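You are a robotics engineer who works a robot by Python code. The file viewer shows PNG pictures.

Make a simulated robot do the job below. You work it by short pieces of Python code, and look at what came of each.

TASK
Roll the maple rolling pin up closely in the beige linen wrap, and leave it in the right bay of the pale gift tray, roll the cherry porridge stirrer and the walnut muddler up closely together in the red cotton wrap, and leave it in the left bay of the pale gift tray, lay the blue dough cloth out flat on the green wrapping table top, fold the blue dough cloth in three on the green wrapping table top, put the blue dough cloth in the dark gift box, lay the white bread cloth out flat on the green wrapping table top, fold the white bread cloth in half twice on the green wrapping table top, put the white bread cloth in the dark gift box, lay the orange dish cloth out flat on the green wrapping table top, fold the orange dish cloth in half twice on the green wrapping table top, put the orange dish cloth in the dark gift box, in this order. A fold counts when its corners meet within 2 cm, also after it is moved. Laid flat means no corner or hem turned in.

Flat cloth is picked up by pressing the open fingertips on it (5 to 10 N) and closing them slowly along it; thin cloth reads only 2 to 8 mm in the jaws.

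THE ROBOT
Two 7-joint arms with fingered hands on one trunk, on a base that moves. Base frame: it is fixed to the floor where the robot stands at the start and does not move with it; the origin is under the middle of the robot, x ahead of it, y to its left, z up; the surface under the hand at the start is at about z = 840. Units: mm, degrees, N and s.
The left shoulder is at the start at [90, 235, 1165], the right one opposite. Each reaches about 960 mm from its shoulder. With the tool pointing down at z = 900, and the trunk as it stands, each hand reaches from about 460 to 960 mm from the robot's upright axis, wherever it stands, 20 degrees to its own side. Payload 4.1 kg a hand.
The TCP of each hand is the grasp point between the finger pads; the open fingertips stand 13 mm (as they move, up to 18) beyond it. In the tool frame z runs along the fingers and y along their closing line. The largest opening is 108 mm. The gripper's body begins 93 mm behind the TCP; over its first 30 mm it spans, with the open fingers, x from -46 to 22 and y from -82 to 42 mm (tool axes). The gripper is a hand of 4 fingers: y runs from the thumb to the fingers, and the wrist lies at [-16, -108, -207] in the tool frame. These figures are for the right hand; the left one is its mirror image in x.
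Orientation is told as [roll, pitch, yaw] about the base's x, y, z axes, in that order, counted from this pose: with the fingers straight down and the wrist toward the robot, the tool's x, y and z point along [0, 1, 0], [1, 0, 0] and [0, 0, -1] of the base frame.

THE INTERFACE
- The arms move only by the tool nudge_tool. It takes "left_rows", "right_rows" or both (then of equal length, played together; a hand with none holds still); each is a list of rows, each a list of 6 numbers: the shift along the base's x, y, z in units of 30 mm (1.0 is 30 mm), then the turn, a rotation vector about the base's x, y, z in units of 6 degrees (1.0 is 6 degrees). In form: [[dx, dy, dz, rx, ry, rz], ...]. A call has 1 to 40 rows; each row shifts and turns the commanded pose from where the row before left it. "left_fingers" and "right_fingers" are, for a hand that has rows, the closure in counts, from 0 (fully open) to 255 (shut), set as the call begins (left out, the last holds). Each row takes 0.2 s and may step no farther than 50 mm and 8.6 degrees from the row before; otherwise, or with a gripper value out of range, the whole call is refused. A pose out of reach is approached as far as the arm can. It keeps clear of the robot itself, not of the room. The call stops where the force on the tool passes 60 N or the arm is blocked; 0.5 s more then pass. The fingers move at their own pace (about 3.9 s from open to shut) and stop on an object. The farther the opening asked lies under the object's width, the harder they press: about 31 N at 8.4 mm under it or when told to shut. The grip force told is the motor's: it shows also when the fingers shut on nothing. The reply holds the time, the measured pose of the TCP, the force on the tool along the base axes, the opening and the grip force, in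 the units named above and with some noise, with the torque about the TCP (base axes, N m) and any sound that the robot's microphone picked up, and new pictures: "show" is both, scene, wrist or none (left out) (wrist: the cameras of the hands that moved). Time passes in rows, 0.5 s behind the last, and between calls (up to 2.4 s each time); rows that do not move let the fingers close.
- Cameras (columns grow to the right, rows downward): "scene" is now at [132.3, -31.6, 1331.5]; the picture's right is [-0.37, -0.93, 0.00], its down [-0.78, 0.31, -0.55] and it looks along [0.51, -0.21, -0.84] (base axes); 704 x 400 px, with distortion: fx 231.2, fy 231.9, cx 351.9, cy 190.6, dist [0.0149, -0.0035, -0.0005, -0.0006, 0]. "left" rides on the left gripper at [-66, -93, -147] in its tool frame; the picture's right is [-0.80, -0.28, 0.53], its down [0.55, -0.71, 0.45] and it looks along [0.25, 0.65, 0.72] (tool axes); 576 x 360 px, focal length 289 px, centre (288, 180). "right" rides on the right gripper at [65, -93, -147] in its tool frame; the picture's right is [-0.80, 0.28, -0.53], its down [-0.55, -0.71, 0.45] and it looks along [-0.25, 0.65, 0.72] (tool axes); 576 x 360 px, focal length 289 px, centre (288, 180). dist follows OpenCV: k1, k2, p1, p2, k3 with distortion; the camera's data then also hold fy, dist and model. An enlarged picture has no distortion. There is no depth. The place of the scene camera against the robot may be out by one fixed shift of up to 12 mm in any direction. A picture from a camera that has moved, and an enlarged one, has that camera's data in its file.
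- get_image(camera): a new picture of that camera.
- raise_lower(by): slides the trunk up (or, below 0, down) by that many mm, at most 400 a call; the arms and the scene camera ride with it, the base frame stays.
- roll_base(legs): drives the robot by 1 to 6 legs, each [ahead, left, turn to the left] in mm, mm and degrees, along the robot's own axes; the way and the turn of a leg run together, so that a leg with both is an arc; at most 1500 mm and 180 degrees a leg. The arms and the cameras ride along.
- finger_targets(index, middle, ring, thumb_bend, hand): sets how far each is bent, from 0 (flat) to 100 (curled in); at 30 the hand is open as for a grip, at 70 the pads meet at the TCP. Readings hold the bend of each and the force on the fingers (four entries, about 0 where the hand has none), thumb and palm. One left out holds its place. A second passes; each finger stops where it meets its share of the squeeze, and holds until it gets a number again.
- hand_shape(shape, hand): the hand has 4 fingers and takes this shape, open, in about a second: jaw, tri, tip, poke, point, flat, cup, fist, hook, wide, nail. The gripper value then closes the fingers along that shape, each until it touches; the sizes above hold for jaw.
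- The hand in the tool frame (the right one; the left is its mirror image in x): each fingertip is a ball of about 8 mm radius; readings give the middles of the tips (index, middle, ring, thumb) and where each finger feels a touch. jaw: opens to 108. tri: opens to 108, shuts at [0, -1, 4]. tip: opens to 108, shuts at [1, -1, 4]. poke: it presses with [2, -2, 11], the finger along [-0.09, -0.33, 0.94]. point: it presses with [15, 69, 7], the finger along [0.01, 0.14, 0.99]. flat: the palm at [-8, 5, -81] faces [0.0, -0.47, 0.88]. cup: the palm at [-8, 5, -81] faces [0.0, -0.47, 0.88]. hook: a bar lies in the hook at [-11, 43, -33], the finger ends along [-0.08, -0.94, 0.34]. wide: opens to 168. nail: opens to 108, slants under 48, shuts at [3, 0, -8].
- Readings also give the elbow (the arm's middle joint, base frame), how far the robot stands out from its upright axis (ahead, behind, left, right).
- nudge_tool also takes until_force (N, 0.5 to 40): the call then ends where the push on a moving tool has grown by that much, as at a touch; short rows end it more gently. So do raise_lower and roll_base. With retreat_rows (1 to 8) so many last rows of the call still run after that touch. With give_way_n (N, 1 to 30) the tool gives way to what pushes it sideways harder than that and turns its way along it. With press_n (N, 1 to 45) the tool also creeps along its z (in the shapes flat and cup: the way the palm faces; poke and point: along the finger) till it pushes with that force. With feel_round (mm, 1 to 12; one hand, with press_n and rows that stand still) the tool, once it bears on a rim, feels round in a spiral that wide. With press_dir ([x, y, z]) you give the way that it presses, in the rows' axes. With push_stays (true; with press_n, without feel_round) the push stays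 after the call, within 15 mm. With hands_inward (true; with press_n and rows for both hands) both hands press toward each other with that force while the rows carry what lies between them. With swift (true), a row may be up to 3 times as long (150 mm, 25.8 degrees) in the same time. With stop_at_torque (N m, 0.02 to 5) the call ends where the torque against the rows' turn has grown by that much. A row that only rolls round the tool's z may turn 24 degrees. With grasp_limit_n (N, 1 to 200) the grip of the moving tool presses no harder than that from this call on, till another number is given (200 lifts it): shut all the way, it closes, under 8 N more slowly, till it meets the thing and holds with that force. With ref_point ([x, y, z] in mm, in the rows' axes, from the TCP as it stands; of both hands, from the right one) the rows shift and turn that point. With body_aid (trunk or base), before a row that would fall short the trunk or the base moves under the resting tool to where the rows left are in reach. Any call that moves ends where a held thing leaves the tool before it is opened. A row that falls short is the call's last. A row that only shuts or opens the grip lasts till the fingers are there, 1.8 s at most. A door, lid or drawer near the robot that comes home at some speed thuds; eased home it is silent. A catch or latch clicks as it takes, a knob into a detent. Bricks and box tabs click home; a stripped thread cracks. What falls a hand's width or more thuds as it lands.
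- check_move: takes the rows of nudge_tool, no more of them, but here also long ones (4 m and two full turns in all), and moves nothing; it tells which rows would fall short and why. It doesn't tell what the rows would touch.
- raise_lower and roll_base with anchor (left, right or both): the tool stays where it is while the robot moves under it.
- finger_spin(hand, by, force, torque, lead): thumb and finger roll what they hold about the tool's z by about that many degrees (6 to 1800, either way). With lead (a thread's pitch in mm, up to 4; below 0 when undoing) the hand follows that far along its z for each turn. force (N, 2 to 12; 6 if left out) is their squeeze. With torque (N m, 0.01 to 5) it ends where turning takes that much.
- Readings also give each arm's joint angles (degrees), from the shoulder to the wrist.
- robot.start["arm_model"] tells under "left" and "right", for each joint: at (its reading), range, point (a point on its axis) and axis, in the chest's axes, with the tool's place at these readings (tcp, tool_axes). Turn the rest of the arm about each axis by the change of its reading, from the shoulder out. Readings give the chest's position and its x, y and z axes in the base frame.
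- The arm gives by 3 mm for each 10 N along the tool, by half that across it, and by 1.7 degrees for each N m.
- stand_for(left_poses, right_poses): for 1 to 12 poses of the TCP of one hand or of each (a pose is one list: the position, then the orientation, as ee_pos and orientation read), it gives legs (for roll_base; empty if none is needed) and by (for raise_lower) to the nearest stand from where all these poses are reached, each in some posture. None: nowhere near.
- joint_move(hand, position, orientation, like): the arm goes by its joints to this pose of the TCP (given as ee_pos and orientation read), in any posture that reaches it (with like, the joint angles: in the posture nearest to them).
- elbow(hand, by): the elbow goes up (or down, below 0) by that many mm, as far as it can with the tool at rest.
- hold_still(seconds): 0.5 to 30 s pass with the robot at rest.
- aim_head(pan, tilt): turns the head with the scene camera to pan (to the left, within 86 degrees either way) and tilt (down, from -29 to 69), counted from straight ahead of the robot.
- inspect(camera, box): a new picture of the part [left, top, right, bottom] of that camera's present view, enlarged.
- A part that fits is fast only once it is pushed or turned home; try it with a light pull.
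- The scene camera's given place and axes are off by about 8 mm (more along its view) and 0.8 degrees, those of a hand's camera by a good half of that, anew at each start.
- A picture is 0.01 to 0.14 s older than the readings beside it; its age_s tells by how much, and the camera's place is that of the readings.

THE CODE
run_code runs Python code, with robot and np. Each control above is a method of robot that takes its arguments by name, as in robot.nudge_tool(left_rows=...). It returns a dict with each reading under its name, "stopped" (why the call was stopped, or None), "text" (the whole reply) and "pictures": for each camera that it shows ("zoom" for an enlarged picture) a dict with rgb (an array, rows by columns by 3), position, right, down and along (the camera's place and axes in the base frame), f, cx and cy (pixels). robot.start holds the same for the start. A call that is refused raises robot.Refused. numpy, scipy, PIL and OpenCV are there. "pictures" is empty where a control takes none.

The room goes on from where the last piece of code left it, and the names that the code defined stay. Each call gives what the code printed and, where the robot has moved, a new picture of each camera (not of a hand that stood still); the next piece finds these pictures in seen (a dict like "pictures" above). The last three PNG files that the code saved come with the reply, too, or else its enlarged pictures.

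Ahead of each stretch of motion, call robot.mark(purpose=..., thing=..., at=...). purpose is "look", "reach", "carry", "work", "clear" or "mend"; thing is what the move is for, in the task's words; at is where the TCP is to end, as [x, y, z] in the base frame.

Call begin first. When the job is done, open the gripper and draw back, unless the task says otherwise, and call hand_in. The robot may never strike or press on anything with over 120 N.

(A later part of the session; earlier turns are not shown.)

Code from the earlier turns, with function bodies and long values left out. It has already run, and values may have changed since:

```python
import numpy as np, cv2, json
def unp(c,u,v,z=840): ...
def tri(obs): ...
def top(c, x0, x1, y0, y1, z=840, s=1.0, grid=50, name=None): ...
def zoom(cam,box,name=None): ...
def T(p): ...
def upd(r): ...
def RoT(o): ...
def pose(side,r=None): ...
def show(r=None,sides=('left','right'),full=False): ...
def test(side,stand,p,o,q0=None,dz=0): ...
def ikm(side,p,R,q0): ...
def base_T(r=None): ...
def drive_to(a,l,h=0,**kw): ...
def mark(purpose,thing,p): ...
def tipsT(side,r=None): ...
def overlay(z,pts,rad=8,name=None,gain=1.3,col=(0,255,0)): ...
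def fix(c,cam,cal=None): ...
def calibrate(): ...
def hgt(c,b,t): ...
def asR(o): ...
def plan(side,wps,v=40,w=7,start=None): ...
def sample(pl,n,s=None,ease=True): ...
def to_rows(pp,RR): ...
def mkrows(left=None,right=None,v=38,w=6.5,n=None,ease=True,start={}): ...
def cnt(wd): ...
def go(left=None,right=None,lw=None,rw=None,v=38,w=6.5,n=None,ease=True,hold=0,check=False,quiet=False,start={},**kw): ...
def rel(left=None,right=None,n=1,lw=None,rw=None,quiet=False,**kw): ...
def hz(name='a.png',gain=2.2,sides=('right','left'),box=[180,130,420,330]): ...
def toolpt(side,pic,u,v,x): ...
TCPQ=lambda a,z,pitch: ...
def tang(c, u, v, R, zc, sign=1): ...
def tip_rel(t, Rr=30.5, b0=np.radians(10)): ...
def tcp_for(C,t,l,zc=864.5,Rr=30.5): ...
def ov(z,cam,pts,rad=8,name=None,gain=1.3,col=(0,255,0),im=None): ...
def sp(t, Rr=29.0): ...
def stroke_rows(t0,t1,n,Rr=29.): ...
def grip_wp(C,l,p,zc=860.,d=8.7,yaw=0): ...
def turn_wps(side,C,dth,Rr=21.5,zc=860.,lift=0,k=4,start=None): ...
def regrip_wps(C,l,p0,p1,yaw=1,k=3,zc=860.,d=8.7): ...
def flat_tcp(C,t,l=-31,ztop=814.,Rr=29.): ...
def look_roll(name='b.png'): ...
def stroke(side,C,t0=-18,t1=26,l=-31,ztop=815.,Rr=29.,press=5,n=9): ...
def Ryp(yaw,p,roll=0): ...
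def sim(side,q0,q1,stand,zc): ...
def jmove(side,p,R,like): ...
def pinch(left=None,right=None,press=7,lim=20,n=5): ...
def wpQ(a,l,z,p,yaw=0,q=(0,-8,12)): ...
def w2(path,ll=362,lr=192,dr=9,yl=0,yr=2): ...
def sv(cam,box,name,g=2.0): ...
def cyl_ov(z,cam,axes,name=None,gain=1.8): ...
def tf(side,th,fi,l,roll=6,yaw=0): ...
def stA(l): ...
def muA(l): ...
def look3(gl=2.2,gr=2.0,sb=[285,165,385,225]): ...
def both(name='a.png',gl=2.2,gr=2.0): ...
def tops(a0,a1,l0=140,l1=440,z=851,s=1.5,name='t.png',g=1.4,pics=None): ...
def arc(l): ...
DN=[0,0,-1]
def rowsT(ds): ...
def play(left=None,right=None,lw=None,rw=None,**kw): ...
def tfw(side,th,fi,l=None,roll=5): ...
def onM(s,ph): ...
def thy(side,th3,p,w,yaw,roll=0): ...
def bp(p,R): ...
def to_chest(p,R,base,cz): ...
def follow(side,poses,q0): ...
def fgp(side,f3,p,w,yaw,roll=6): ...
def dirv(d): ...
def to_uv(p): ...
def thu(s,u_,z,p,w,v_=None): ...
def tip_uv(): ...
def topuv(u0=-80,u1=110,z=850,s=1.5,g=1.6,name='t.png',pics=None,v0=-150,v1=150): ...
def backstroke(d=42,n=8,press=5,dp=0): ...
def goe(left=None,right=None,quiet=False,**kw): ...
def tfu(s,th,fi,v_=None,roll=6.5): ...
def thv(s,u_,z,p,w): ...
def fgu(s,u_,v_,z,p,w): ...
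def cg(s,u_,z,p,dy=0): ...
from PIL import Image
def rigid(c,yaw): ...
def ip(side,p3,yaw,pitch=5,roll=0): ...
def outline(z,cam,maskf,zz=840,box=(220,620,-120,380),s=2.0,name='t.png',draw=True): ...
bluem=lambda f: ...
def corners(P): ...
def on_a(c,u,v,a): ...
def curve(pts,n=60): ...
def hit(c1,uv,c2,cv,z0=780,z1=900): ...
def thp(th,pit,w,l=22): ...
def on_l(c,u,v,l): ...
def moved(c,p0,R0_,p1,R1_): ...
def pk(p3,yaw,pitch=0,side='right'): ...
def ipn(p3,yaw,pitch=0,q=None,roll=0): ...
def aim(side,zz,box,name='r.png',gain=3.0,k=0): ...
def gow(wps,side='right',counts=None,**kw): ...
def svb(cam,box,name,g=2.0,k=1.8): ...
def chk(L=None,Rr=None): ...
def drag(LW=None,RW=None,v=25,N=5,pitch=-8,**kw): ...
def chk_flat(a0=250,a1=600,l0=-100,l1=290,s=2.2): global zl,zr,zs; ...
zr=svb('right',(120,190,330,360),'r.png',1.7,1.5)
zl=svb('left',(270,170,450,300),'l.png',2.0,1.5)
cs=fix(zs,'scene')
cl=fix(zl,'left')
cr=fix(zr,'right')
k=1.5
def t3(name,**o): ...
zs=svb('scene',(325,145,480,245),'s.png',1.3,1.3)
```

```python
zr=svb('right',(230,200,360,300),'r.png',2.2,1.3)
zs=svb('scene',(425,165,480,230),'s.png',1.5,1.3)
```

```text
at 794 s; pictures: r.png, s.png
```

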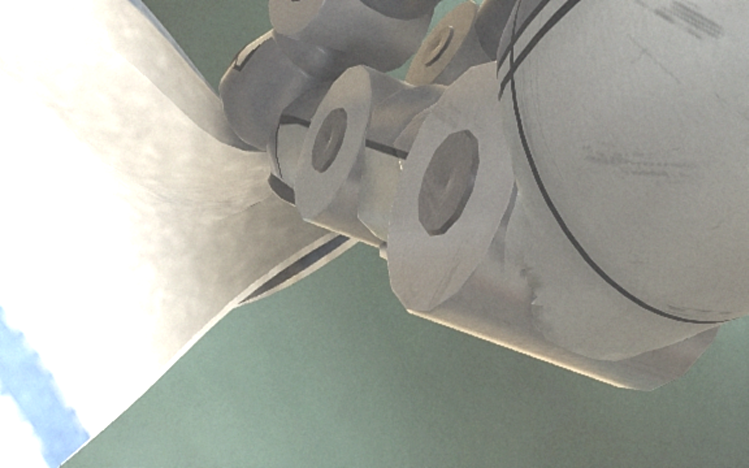

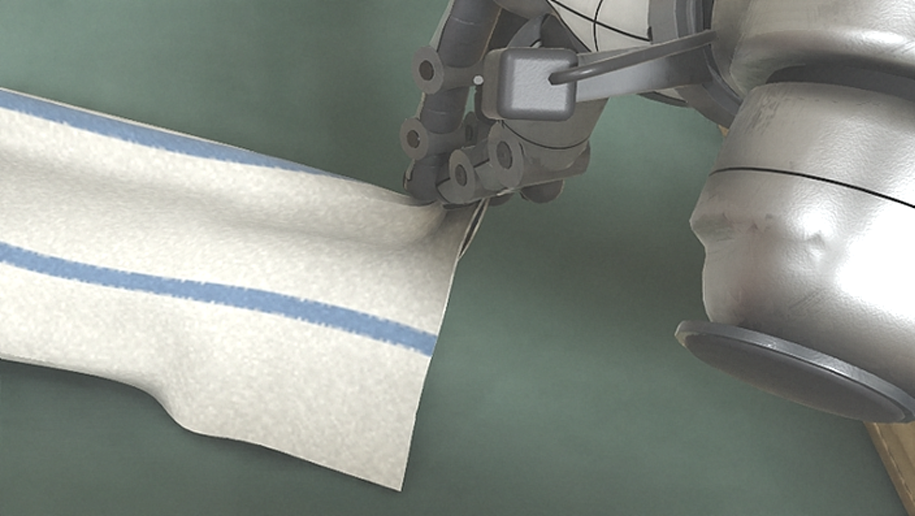

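```python
r=go(left=[((385,216,975),Ryp(-2,0))],right=[((355,-52,900),Ryp(0,0)),((322,-52,876),Ryp(0,0))],v=10)
zs=svb('scene',(325,160,490,265),'s.png',1.3,1.3)
```

```text
left pos [385.6 215.7 975.5] ori [ 0.  -0.4 -1.7] F [-1.6 -1.2  0.7] w 2.3 gf 25.4 ff [0.0, 0.0, 0.0, 0.0, 0.1, 0.1]
right pos [321.9 -52.4 876.2] ori [ 0.   0.  -0.3] F [-1.  -0.3  0.4] w 0.0 gf 25.5 ff [0.0, 0.1, 0.0, 0.0, 0.0, 0.0]
  | left joints allow a turn about the tool's z of: [260.0, -70.0]
  | right joints allow a turn about the tool's z of: [50.0, -250.0]
  | stops so far: 1
at 798 s; pictures: scene, right, left, s.png
```

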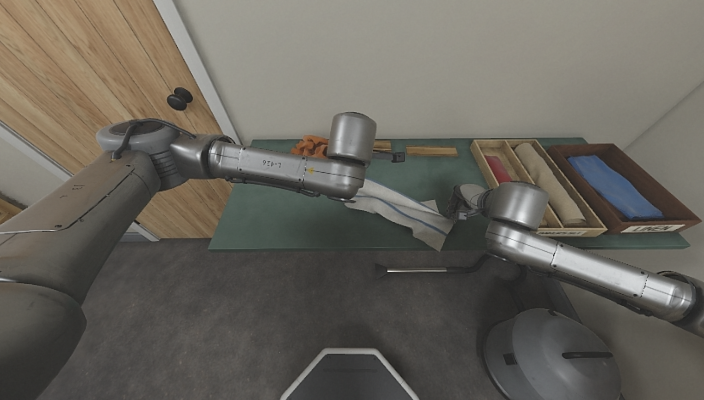

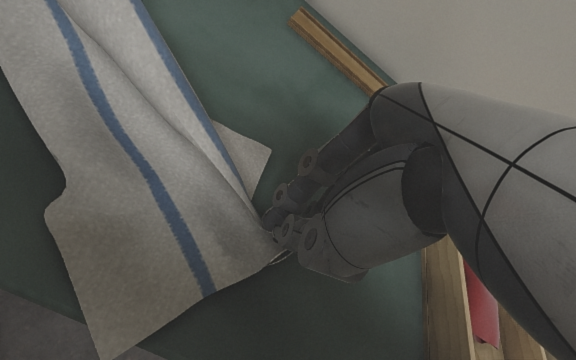

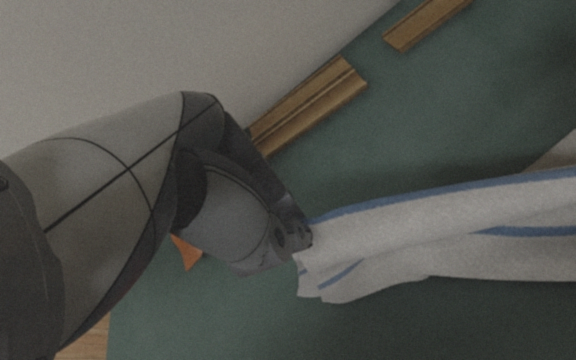

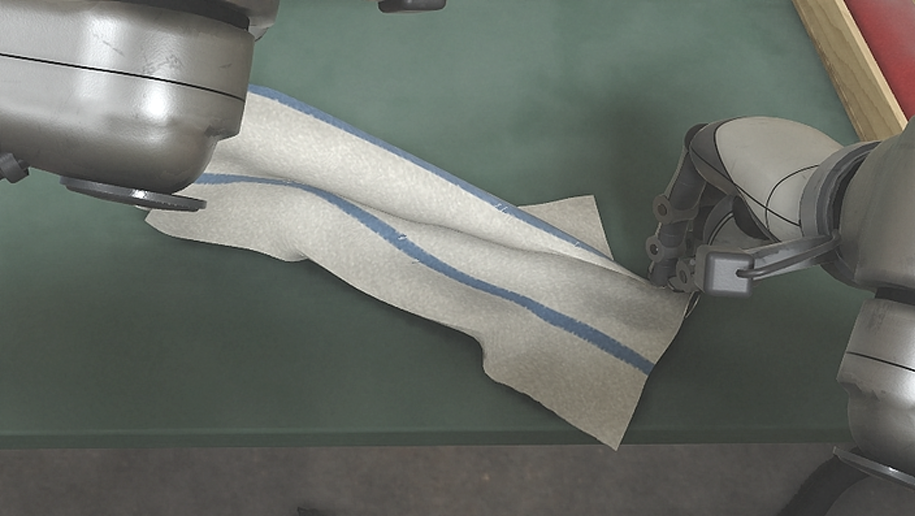

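```python
mark('mend','white bread cloth',(345,-60,905))
r=go(left=[((385,208,955),Ryp(-2,0))],right=[((322,-52,868),Ryp(0,0))],v=8,quiet=True)
r=play(right=[(0,0,0)]*3+[(0,0,3),(2,-1,8),(6,-2,12),(8,-3,12),(8,-2,8)],rw=44); show(r)
r=upd(robot.hand_shape(shape='point',hand='right'))
zs=svb('scene',(325,160,490,265),'s.png',1.3,1.3)
zr=zoom('right',(0,0,576,360))
im=np.hstack([top(fix(zs,'scene'),220,480,-100,160,z=841,s=2.5,grid=10),top(fix(zr,'right'),220,480,-100,160,z=841,s=2.5,grid=10)]); Image.fromarray(im).save('t.png')
```

```text
left pos [385.4 208.3 955.3] ori [ 0.2 -0.2 -2.2] F [-1.3 -0.2  2.8] w 2.3 gf 24.6 ff [0.0, 0.0, 0.0, 0.1, 0.0, 0.1]
right pos [346.2 -59.5 911.3] ori [ 0.   0.  -0.2] F [-1.9  0.9  0. ] w 44.7 gf 0.1 ff [0.0, 0.0, 0.0, 0.1, 0.0, 0.0]
  | right joints allow a turn about the tool's z of: [90.0, -240.0]
  | stops so far: 1
at 804 s; pictures: scene, right, left, s.png, t.png
```

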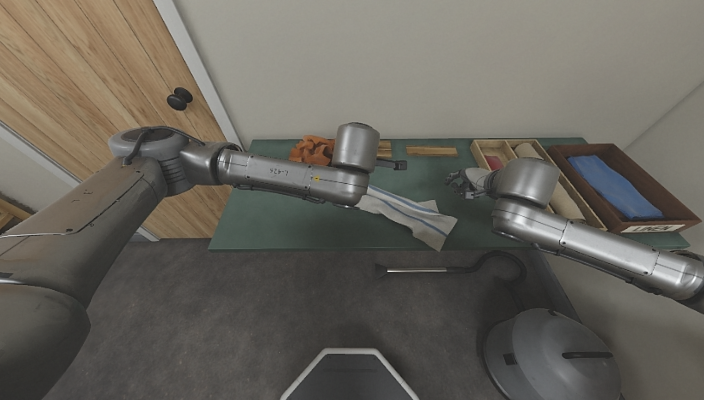

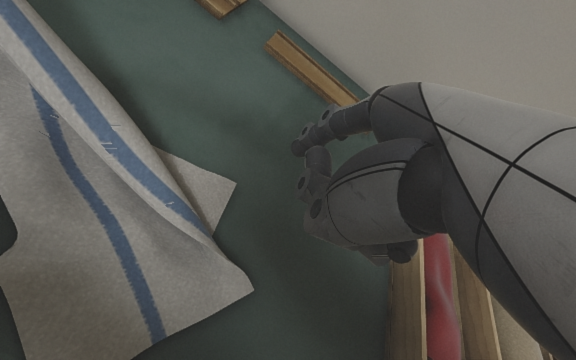

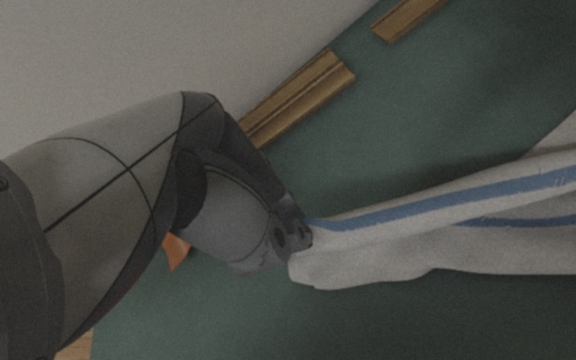

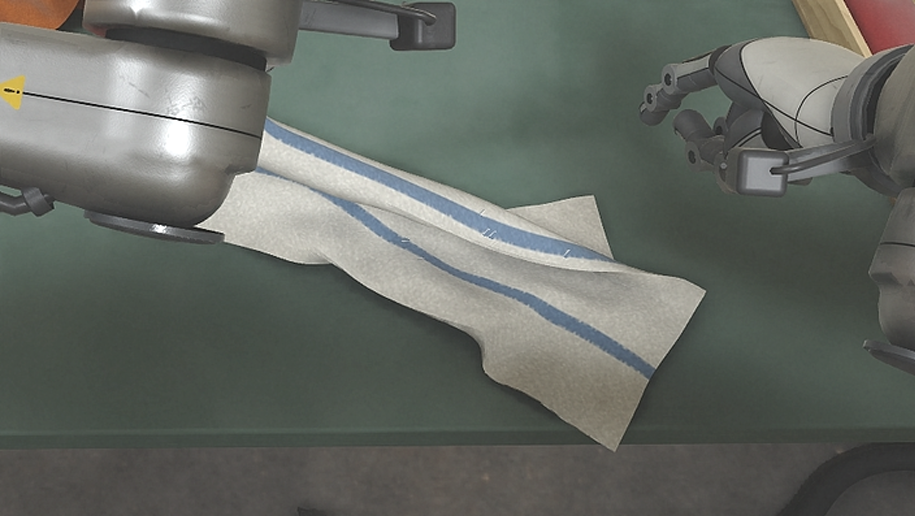

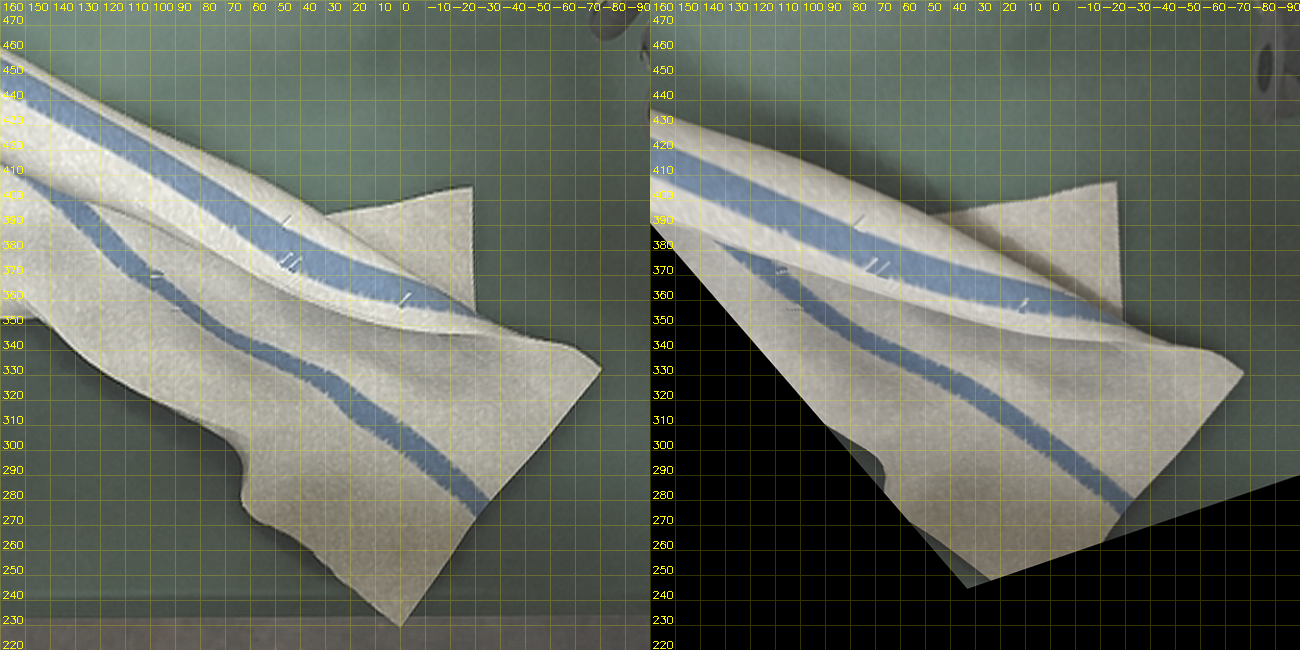

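```python
mark('mend','white bread cloth',ip('right',(545,-46,848),10,-8)[0])
r=goe(right=[ip('right',(396,-22,872),15,-8),ip('right',(394,-16,849.5),15,-8)],v=[18,9],quiet=True)
r=rel(right=(0,0,0),n=4,press_n=5,press_dir=DN,quiet=True); print(tipsT('right')[0].round(1), T(r['right_ft_force']).round(1))
r=drag(None,[(470,-30,12),(520,-40,10)],v=18)
zs=svb('scene',(325,145,490,255),'s.png',1.3,1.3)
```

```text
[393.6 -16.  846.4] [-0.2 -0.8  4.7]
right pos [456.5 -65.4 837.3] ori [ 0.1 -7.8 10.2] F [-2.8 -0.3  4.2] w 103.7 gf 0.1 ff [0.3, 0.0, 0.1, 0.0, 0.0, 0.1]
  | right joints allow a turn about the tool's z of: [200.0, -40.0]
  | stops so far: 1
tips [[518.2, -38.1, 846.1]]
at 810 s; pictures: scene, right, s.png
```

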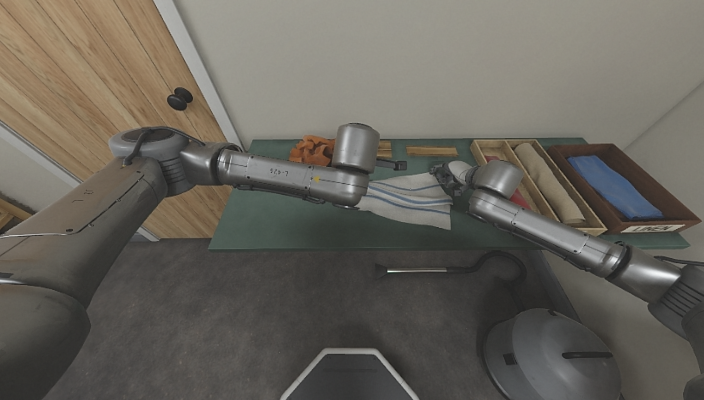

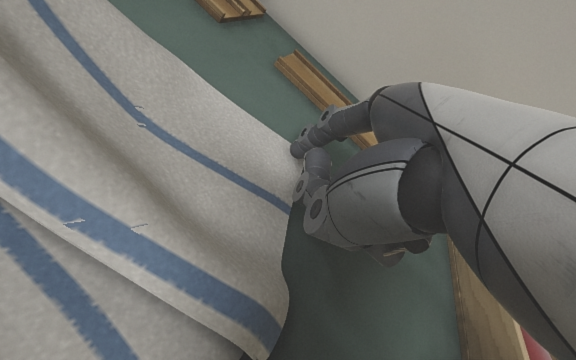

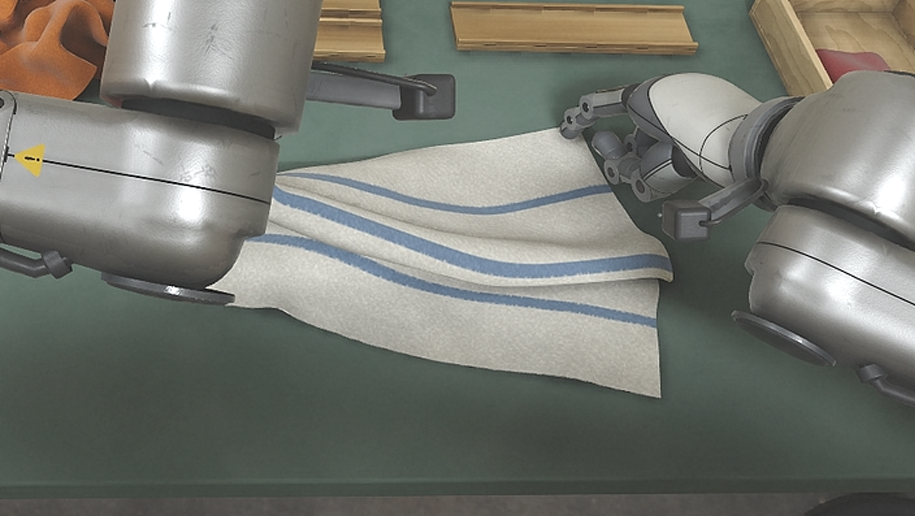

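```python
zl=sv('left',(0,0,576,360),'l.png',1.8)
zs=svb('scene',(405,165,475,240),'s.png',1.4,1.3)
im=top(fix(zoom('scene',(325,145,490,255)),'scene'),240,580,-110,260,z=841,s=2.2,grid=10); Image.fromarray(im).save('t.png')
```

```text
at 810 s; pictures: l.png, s.png, t.png
```

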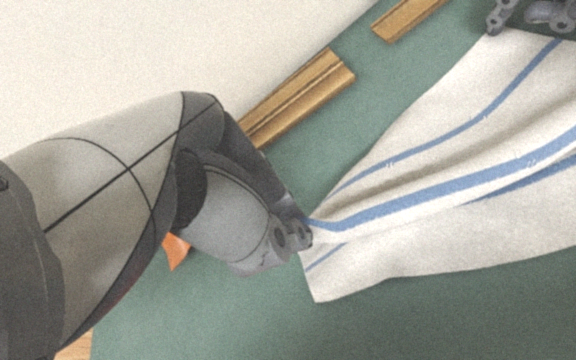

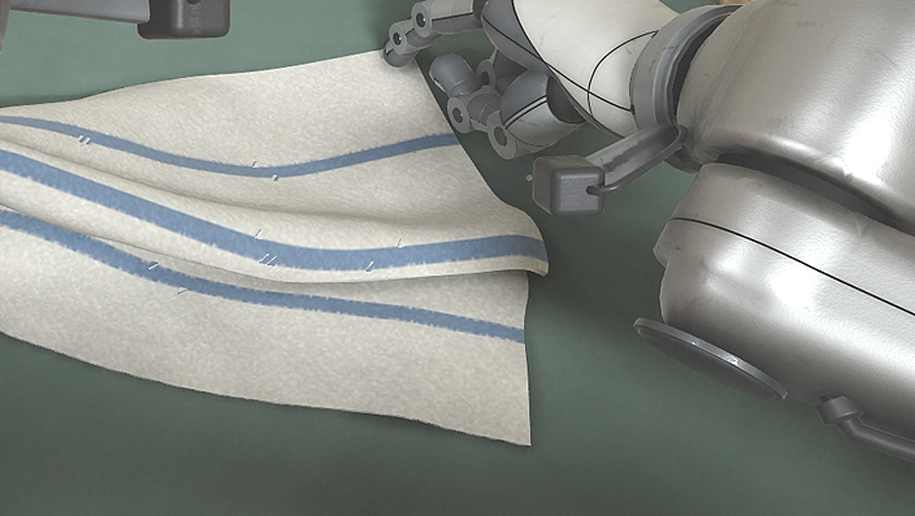

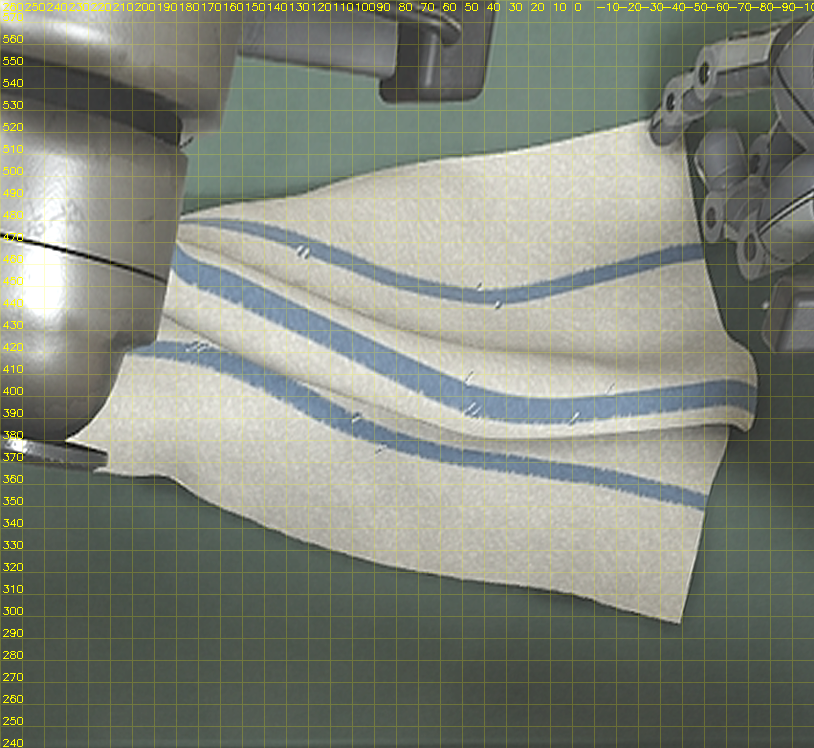

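```python
pr,Rr=pose('right')
mark('reach','white bread cloth',(400,-50,905))
r=goe(left=[((400,208,955),Ryp(-2,0)),((425,207,955),Ryp(-2,0))],right=[(pr+[0,0,30],Rr),((400,-62,915),Ryp(0,0))],v=[14,22])
r=upd(robot.hand_shape(shape='jaw',hand='right'))
zs=svb('scene',(405,165,475,240),'s.png',1.4,1.5)
zr=svb('right',(100,130,360,360),'r.png',1.6,1.5)
```

```text
left pos [425.1 207.3 955.1] ori [ 0.2  0.4 -2.2] F [-1.3 -1.1  1.8] w 0.5 gf 25.3 ff [0.1, 0.0, 0.0, 0.0, 0.1, 0.0]
right pos [399.4 -62.5 912.9] ori [ 0.   0.2 -0.2] F [ 0.  -0.1 -0.6] w 0.0 gf 0.1 ff [0.0, 0.0, 0.0, 0.1, 0.1, 0.1]
  | left joints allow a turn about the tool's z of: [240.0, -90.0]
  | right joints allow a turn about the tool's z of: [100.0, -230.0]
  | stops so far: 1
at 813 s; pictures: scene, right, left, s.png, r.png
```

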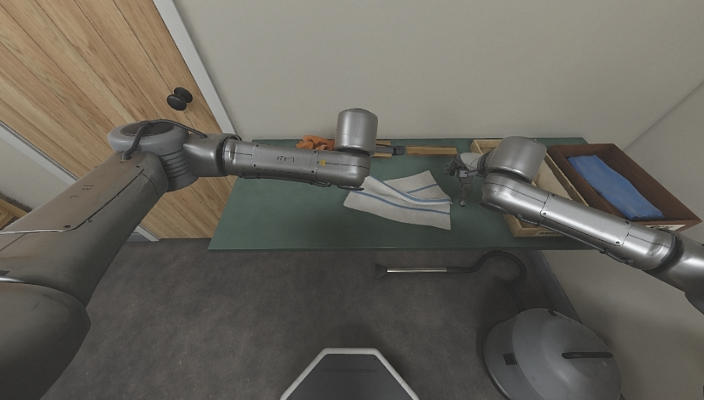

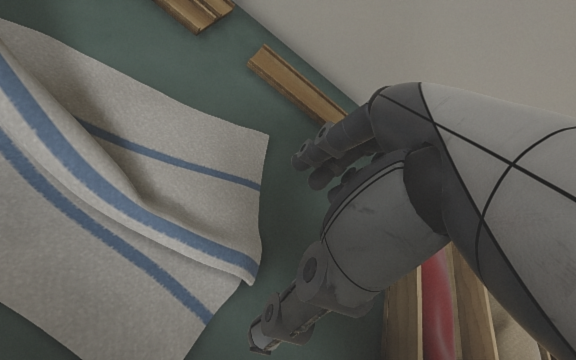

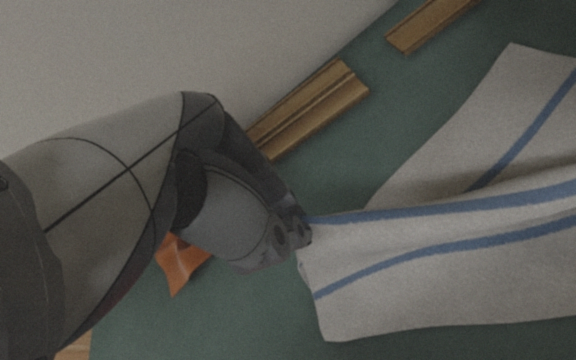

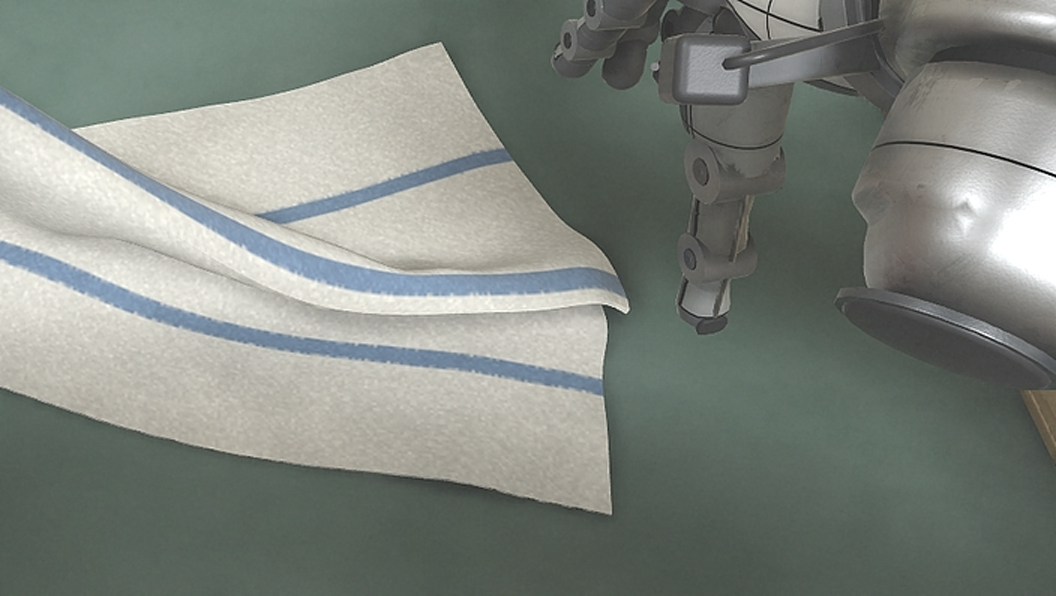

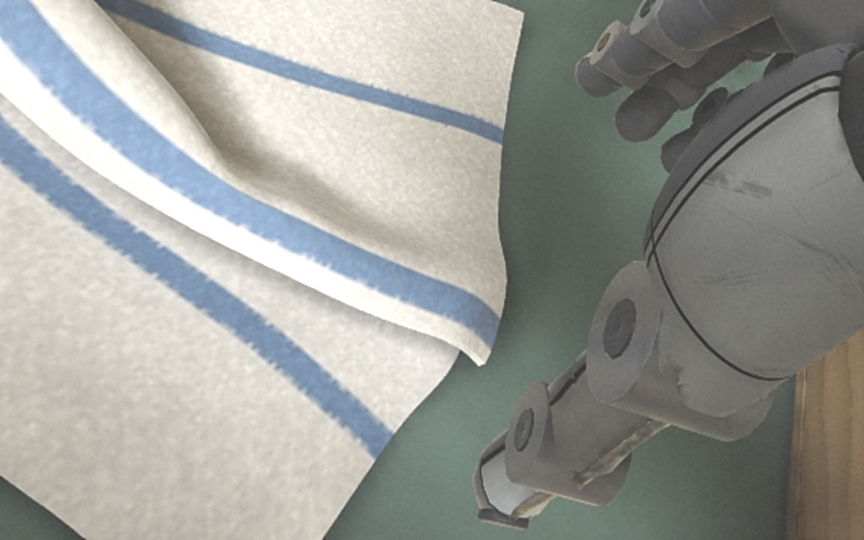

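```python
cs=fix(zs,'scene');cr=fix(zr,'right');k=1.5
t3('far corner',s=(441,43),r=(523,13))
t3('far stripe',s=(510,154),r=(502,136))
t3('mid stripe far edge',s=(612,274),r=(500,317))
t3('mid stripe near edge',s=(625,295),r=(491,349))
t3('nose',s=(629,311),r=(482,365))
t3('near stripe',s=(603,387),r=(383,447))
print(unp(cs,611/k,514/k,841).round(1))
cv=curve([(502,136),(498,200),(500,240),(507,275),(505,300),(500,317)])/k
for uv in [(535,190),(560,219),(585,238),(600,253)]: print(uv,hit(cs,(uv[0]/k,uv[1]/k),cr,cv))
cv=curve([(459,350),(448,375),(410,413),(383,447)])/k
for uv in [(604,310),(607,330),(603,360)]: print(uv,hit(cs,(uv[0]/k,uv[1]/k),cr,cv))
# stripe centre line further in
cv=curve([(494,330),(440,297),(380,277),(300,238),(220,193),(160,158),(100,110),(40,45)])/k
for uv in [(590,279),(550,282),(500,284),(450,284),(400,282),(330,271)]: print('stripe',uv,hit(cs,(uv[0]/k,uv[1]/k),cr,cv,830,920))
```

```text
far corner [525.4 -33.7 850.4] [[0.3, -1.0], [-0.8, 0.7]]
far stripe [464.7 -49.8 847.4] [[-0.6, -1.8], [-0.5, 2.0]]
mid stripe far edge [402.6 -76.7 844.9] [[-0.2, -0.1], [0.2, 0.2]]
mid stripe near edge [389.9 -76.9 848.2] [[-0.9, -0.2], [0.7, 0.8]]
nose [385.2 -77.9 844.2] [[-1.9, -0.4], [1.4, 1.6]]
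near stripe [351.5 -59.3 841.7] [[-2.1, -0.6], [1.6, 2.2]]
[296.6 -48.9 841. ]
(535, 190) (array([449. , -58.7, 841. ]), np.float64(0.2))
(560, 219) (array([434.4, -65.7, 840. ]), np.float64(0.2))
(585, 238) (array([421.4, -71.3, 844. ]), np.float64(0.1))
(600, 253) (array([412.9, -74.8, 845. ]), np.float64(0.1))
(604, 310) (array([379.1, -64.6, 853. ]), np.float64(0.1))
(607, 330) (array([352.9, -50.7, 877. ]), np.float64(0.1))
(603, 360) (array([347.7, -51.8, 865. ]), np.float64(0.1))
stripe (590, 279) (array([395.1, -63.9, 851.5]), np.float64(0.0))
stripe (550, 282) (array([396.3, -49.6, 848. ]), np.float64(0.0))
stripe (500, 284) (array([389.4, -25.9, 856. ]), np.float64(0.2))
stripe (450, 284) (array([387.2,  -5.2, 859. ]), np.float64(0.3))
stripe (400, 282) (array([386. ,  15.2, 862. ]), np.float64(0.3))
stripe (330, 271) (array([384.6,  44.4, 871. ]), np.float64(0.2))
at 813 s; pictures: none, as the robot has not moved
```

```python
mark('mend','white bread cloth',(402,-42,852))
r=go(right=[((402,-46,880),Ryp(0,-1)),((402,-42,855),Ryp(0,-1))],rw=66,v=[9,7],n=8,quiet=True)
r=rel(right=(0,0,0),n=4,press_n=7,press_dir=DN,quiet=True); show(r,['right'],full=True)
r=rel(right=(0,0,0),n=8,rw=108,press_n=7,press_dir=DN,quiet=True); show(r,['right'],full=True)
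chk_flat()
```

```text
right pos [402.2 -41.8 853. ] ori [-0.4 -0.9  0.1] F [ 0.1 -1.7  4.2] w 65.3 gf 0.2 ff [0.0, 0.0, 0.0, 0.0, 0.1, 0.0]
   q [27.3, 56.8, -50.1, 118.5, 21.9, -68.7, 64.8] elbow [  42. -291. 1058.] tips [[441.7, -32.4, 849.7], [443.8, -50.9, 849.2], [443.2, -68.7, 853.7], [360.6, -45.7, 850.3]]
  | right joints allow a turn about the tool's z of: [60.0, -230.0]
  | stops so far: 1
right pos [402.3 -42.1 852.2] ori [-0.5 -1.2 -0. ] F [ 0.2 -0.7  7.2] w 102.7 gf 0.1 ff [0.1, 0.0, 0.0, 0.1, 0.1, 0.0]
   q [27.0, 56.7, -50.0, 118.4, 21.4, -68.4, 64.9] elbow [  41. -292. 1056.] tips [[463.1, -33.2, 849.2], [462.8, -51.4, 848.2], [464.4, -71.0, 853.7], [343.5, -48.6, 849.2]]
  | right joints allow a turn about the tool's z of: [60.0, -230.0]
  | stops so far: 1
at 820 s; pictures: scene, right, t.png
```

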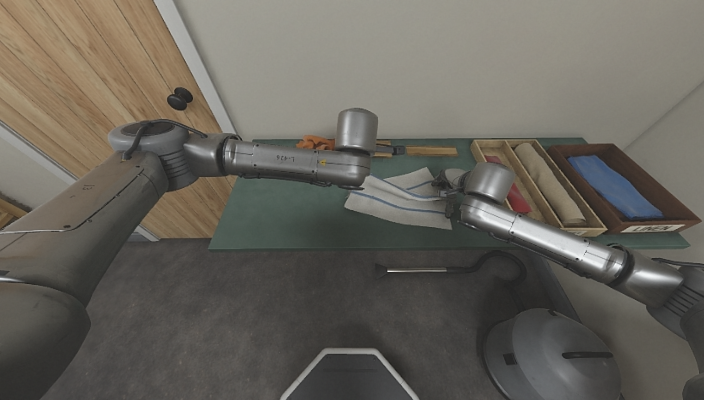

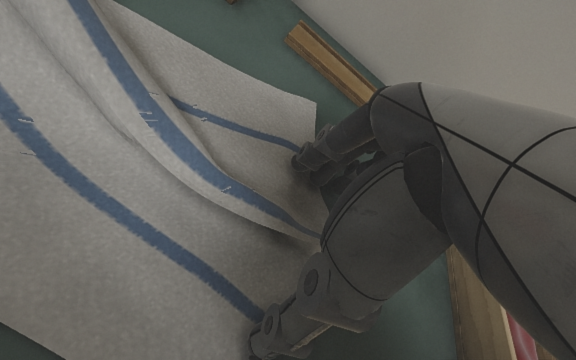

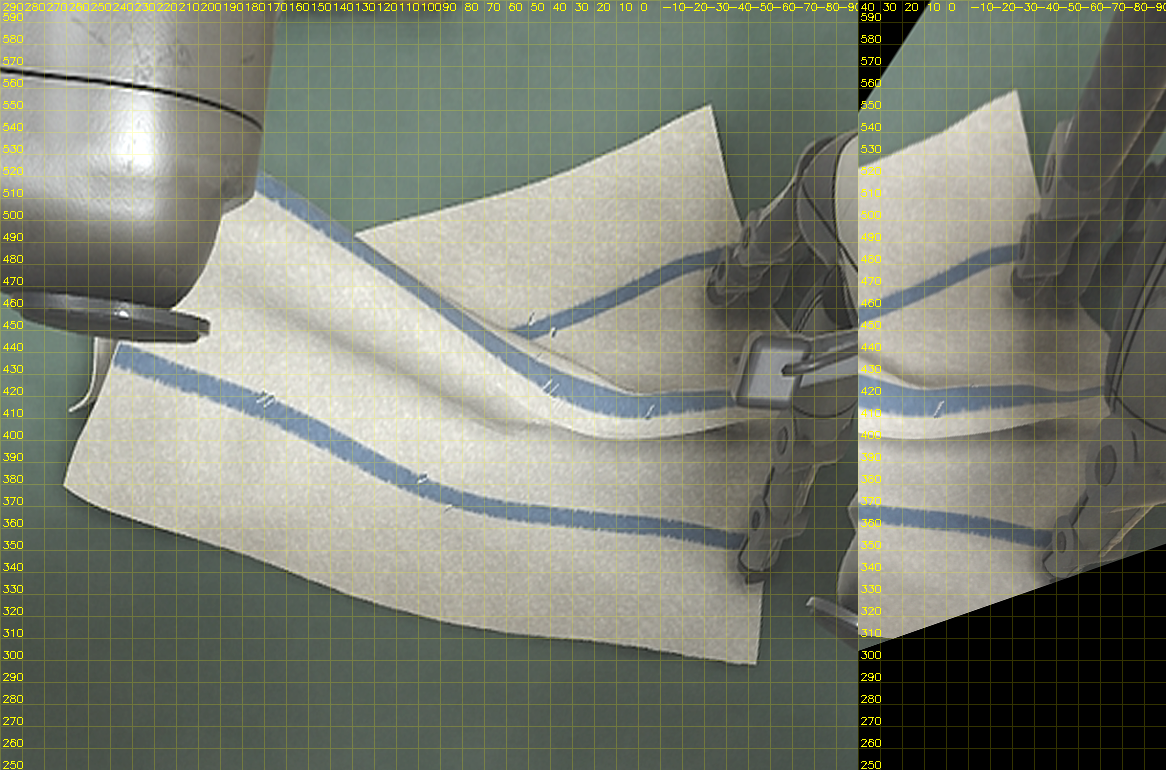

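```python
mark('work','white bread cloth',(421,-48,852))
r=go(right=[((404,-43,872),Ryp(0,0)),((418,-47,874),Ryp(0,0))],v=[10,6],ease=False,quiet=True)
r=go(right=[((420,-48,872),Ryp(0,0))],rw=42,n=8,quiet=True); show(r,['right'],full=True)
chk_flat()
zs=svb('scene',(405,165,475,240),'s.png',1.4,1.5)
zr=svb('right',(100,130,360,360),'r.png',1.6,1.5)
```

```text
right pos [419.9 -47.1 871.9] ori [ 0.4  0.2 -0. ] F [-0.4 -0.7  0.3] w 42.4 gf 0.0 ff [0.0, 0.1, 0.0, 0.0, 0.0, 0.0]
   q [30.3, 57.5, -48.6, 117.2, 27.5, -69.1, 62.7] elbow [  55. -292. 1071.] tips [[448.5, -39.2, 867.9], [448.6, -57.1, 867.4], [449.1, -74.8, 870.8], [391.2, -49.3, 869.4]]
  | right joints allow a turn about the tool's z of: [60.0, -230.0]
  | stops so far: 1
at 824 s; pictures: scene, right, t.png, s.png, r.png
```

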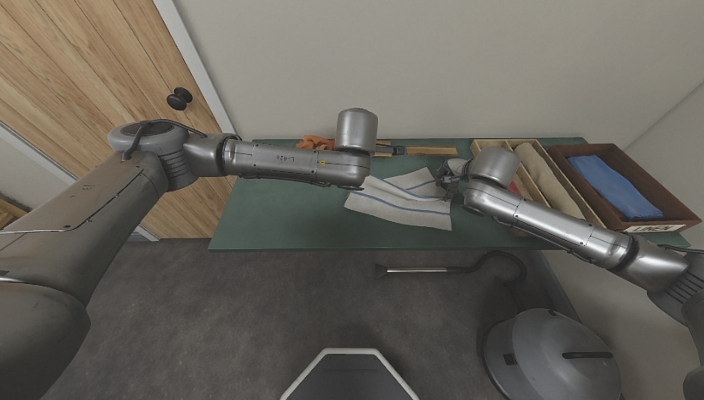

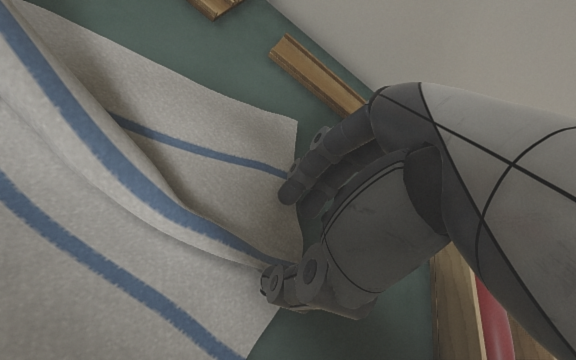

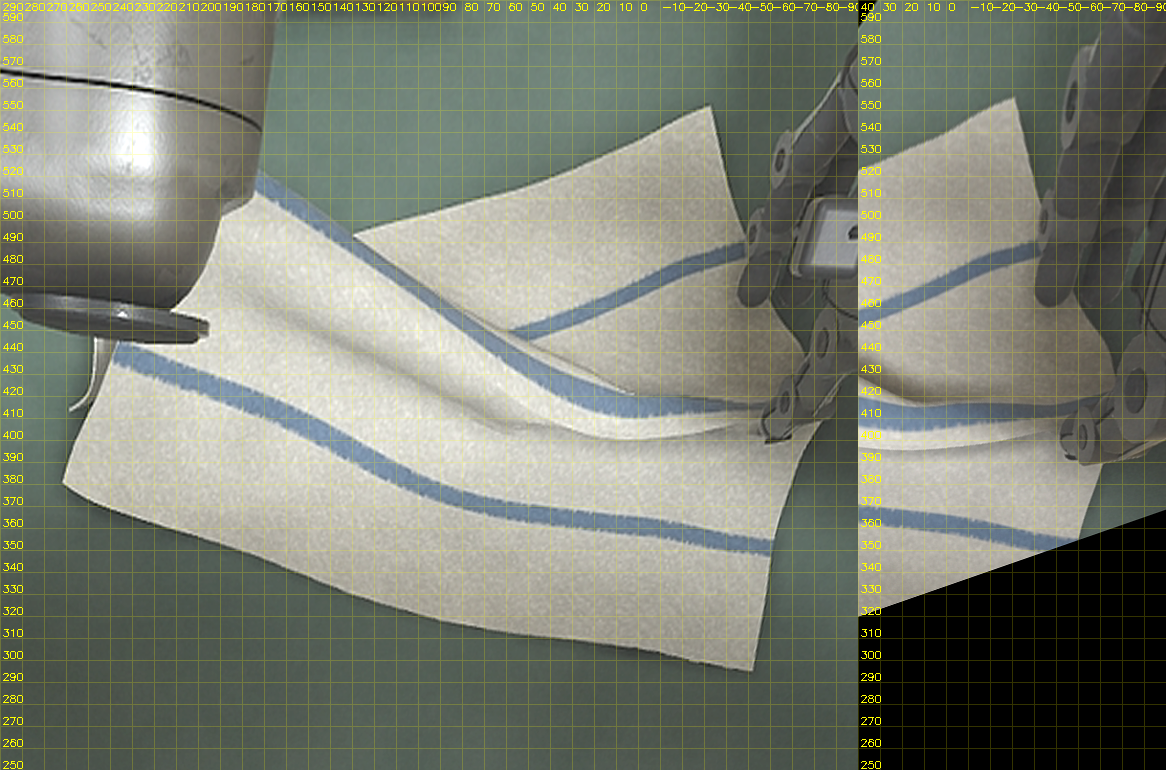

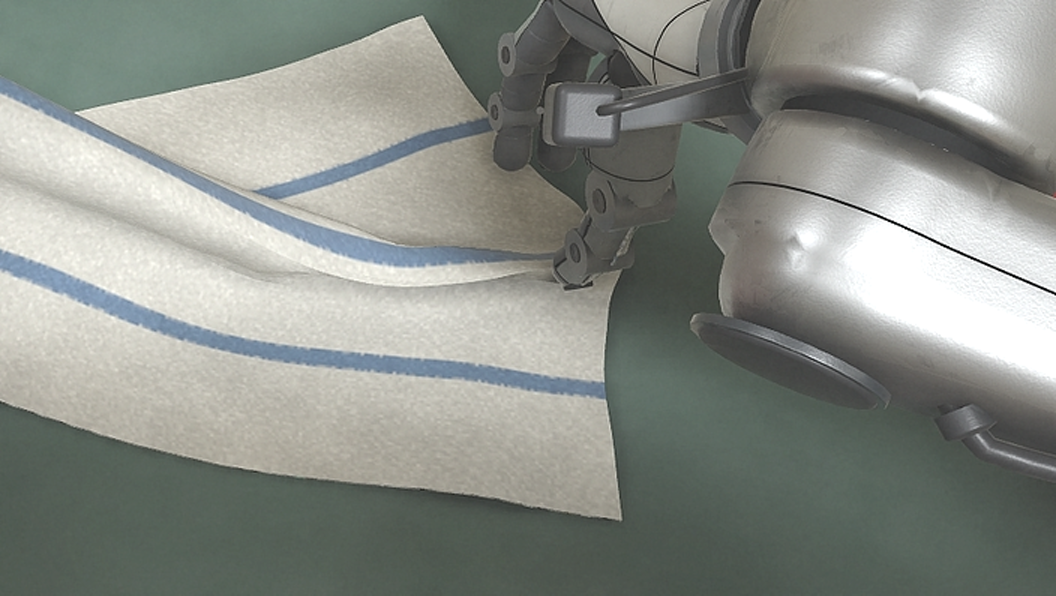

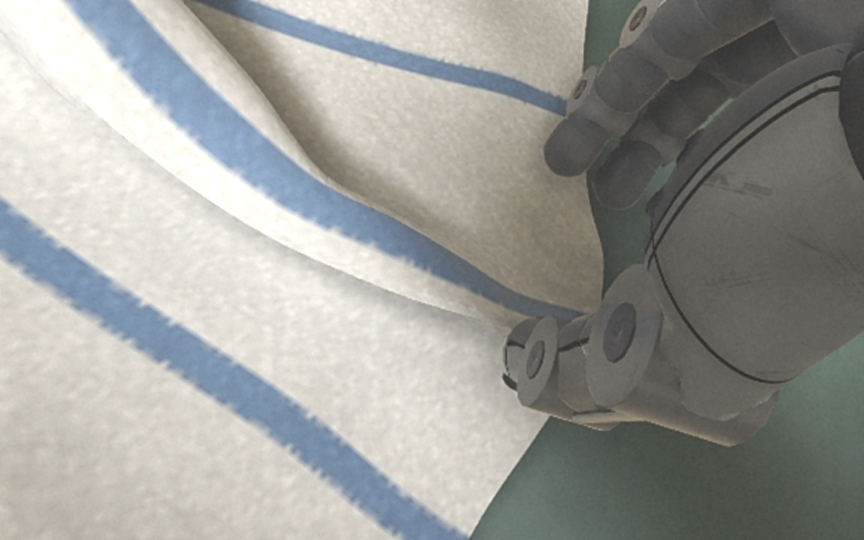

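```python
r=go(right=[((420,-42,855),Ryp(2,-0.5))],v=7,quiet=True)
r=rel(right=(0,0,0),n=4,press_n=7,press_dir=DN,quiet=True); show(r,['right'],full=True)
r=play(right=[(0.8,0,0)]+[(2.4,0,0)]*6+[(0,0,0)]*4,rw=0,press_n=7,press_dir=DN,grasp_limit_n=25); show(r,['right'],full=True)
chk_flat()
zs=svb('scene',(405,165,475,240),'s.png',1.4,1.5)
zr=svb('right',(100,130,360,360),'r.png',1.6,1.5)
```

```text
right pos [420.2 -42.4 853.4] ori [-0.5 -0.7  1.8] F [-1.6 -0.3  6.5] w 43.2 gf 0.1 ff [0.0, 0.1, 0.0, 0.0, 0.0, 0.0]
   q [29.1, 56.0, -49.8, 115.4, 24.3, -66.7, 61.5] elbow [  52. -287. 1059.] tips [[448.6, -33.7, 849.7], [449.2, -51.5, 849.5], [450.3, -69.2, 853.2], [391.6, -45.5, 850.5]]
  | right joints allow a turn about the tool's z of: [110.0, -230.0]
  | stops so far: 1
right pos [435.2 -41.6 854.2] ori [-0.4 -0.7  1.9] F [-3.8 -0.2  6.7] w 0.0 gf 25.4 ff [0.1, 0.0, 0.0, 0.1, 0.1, 0.1]
   q [30.7, 54.9, -49.8, 112.8, 25.6, -66.1, 60.2] elbow [  63. -281. 1059.] tips [[437.7, -32.8, 850.1], [438.4, -49.0, 849.0], [436.8, -68.1, 854.6], [423.5, -41.0, 849.5]]
  | right joints allow a turn about the tool's z of: [70.0, -220.0]
  | stops so far: 1
at 831 s; pictures: scene, right, t.png, s.png, r.png
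```

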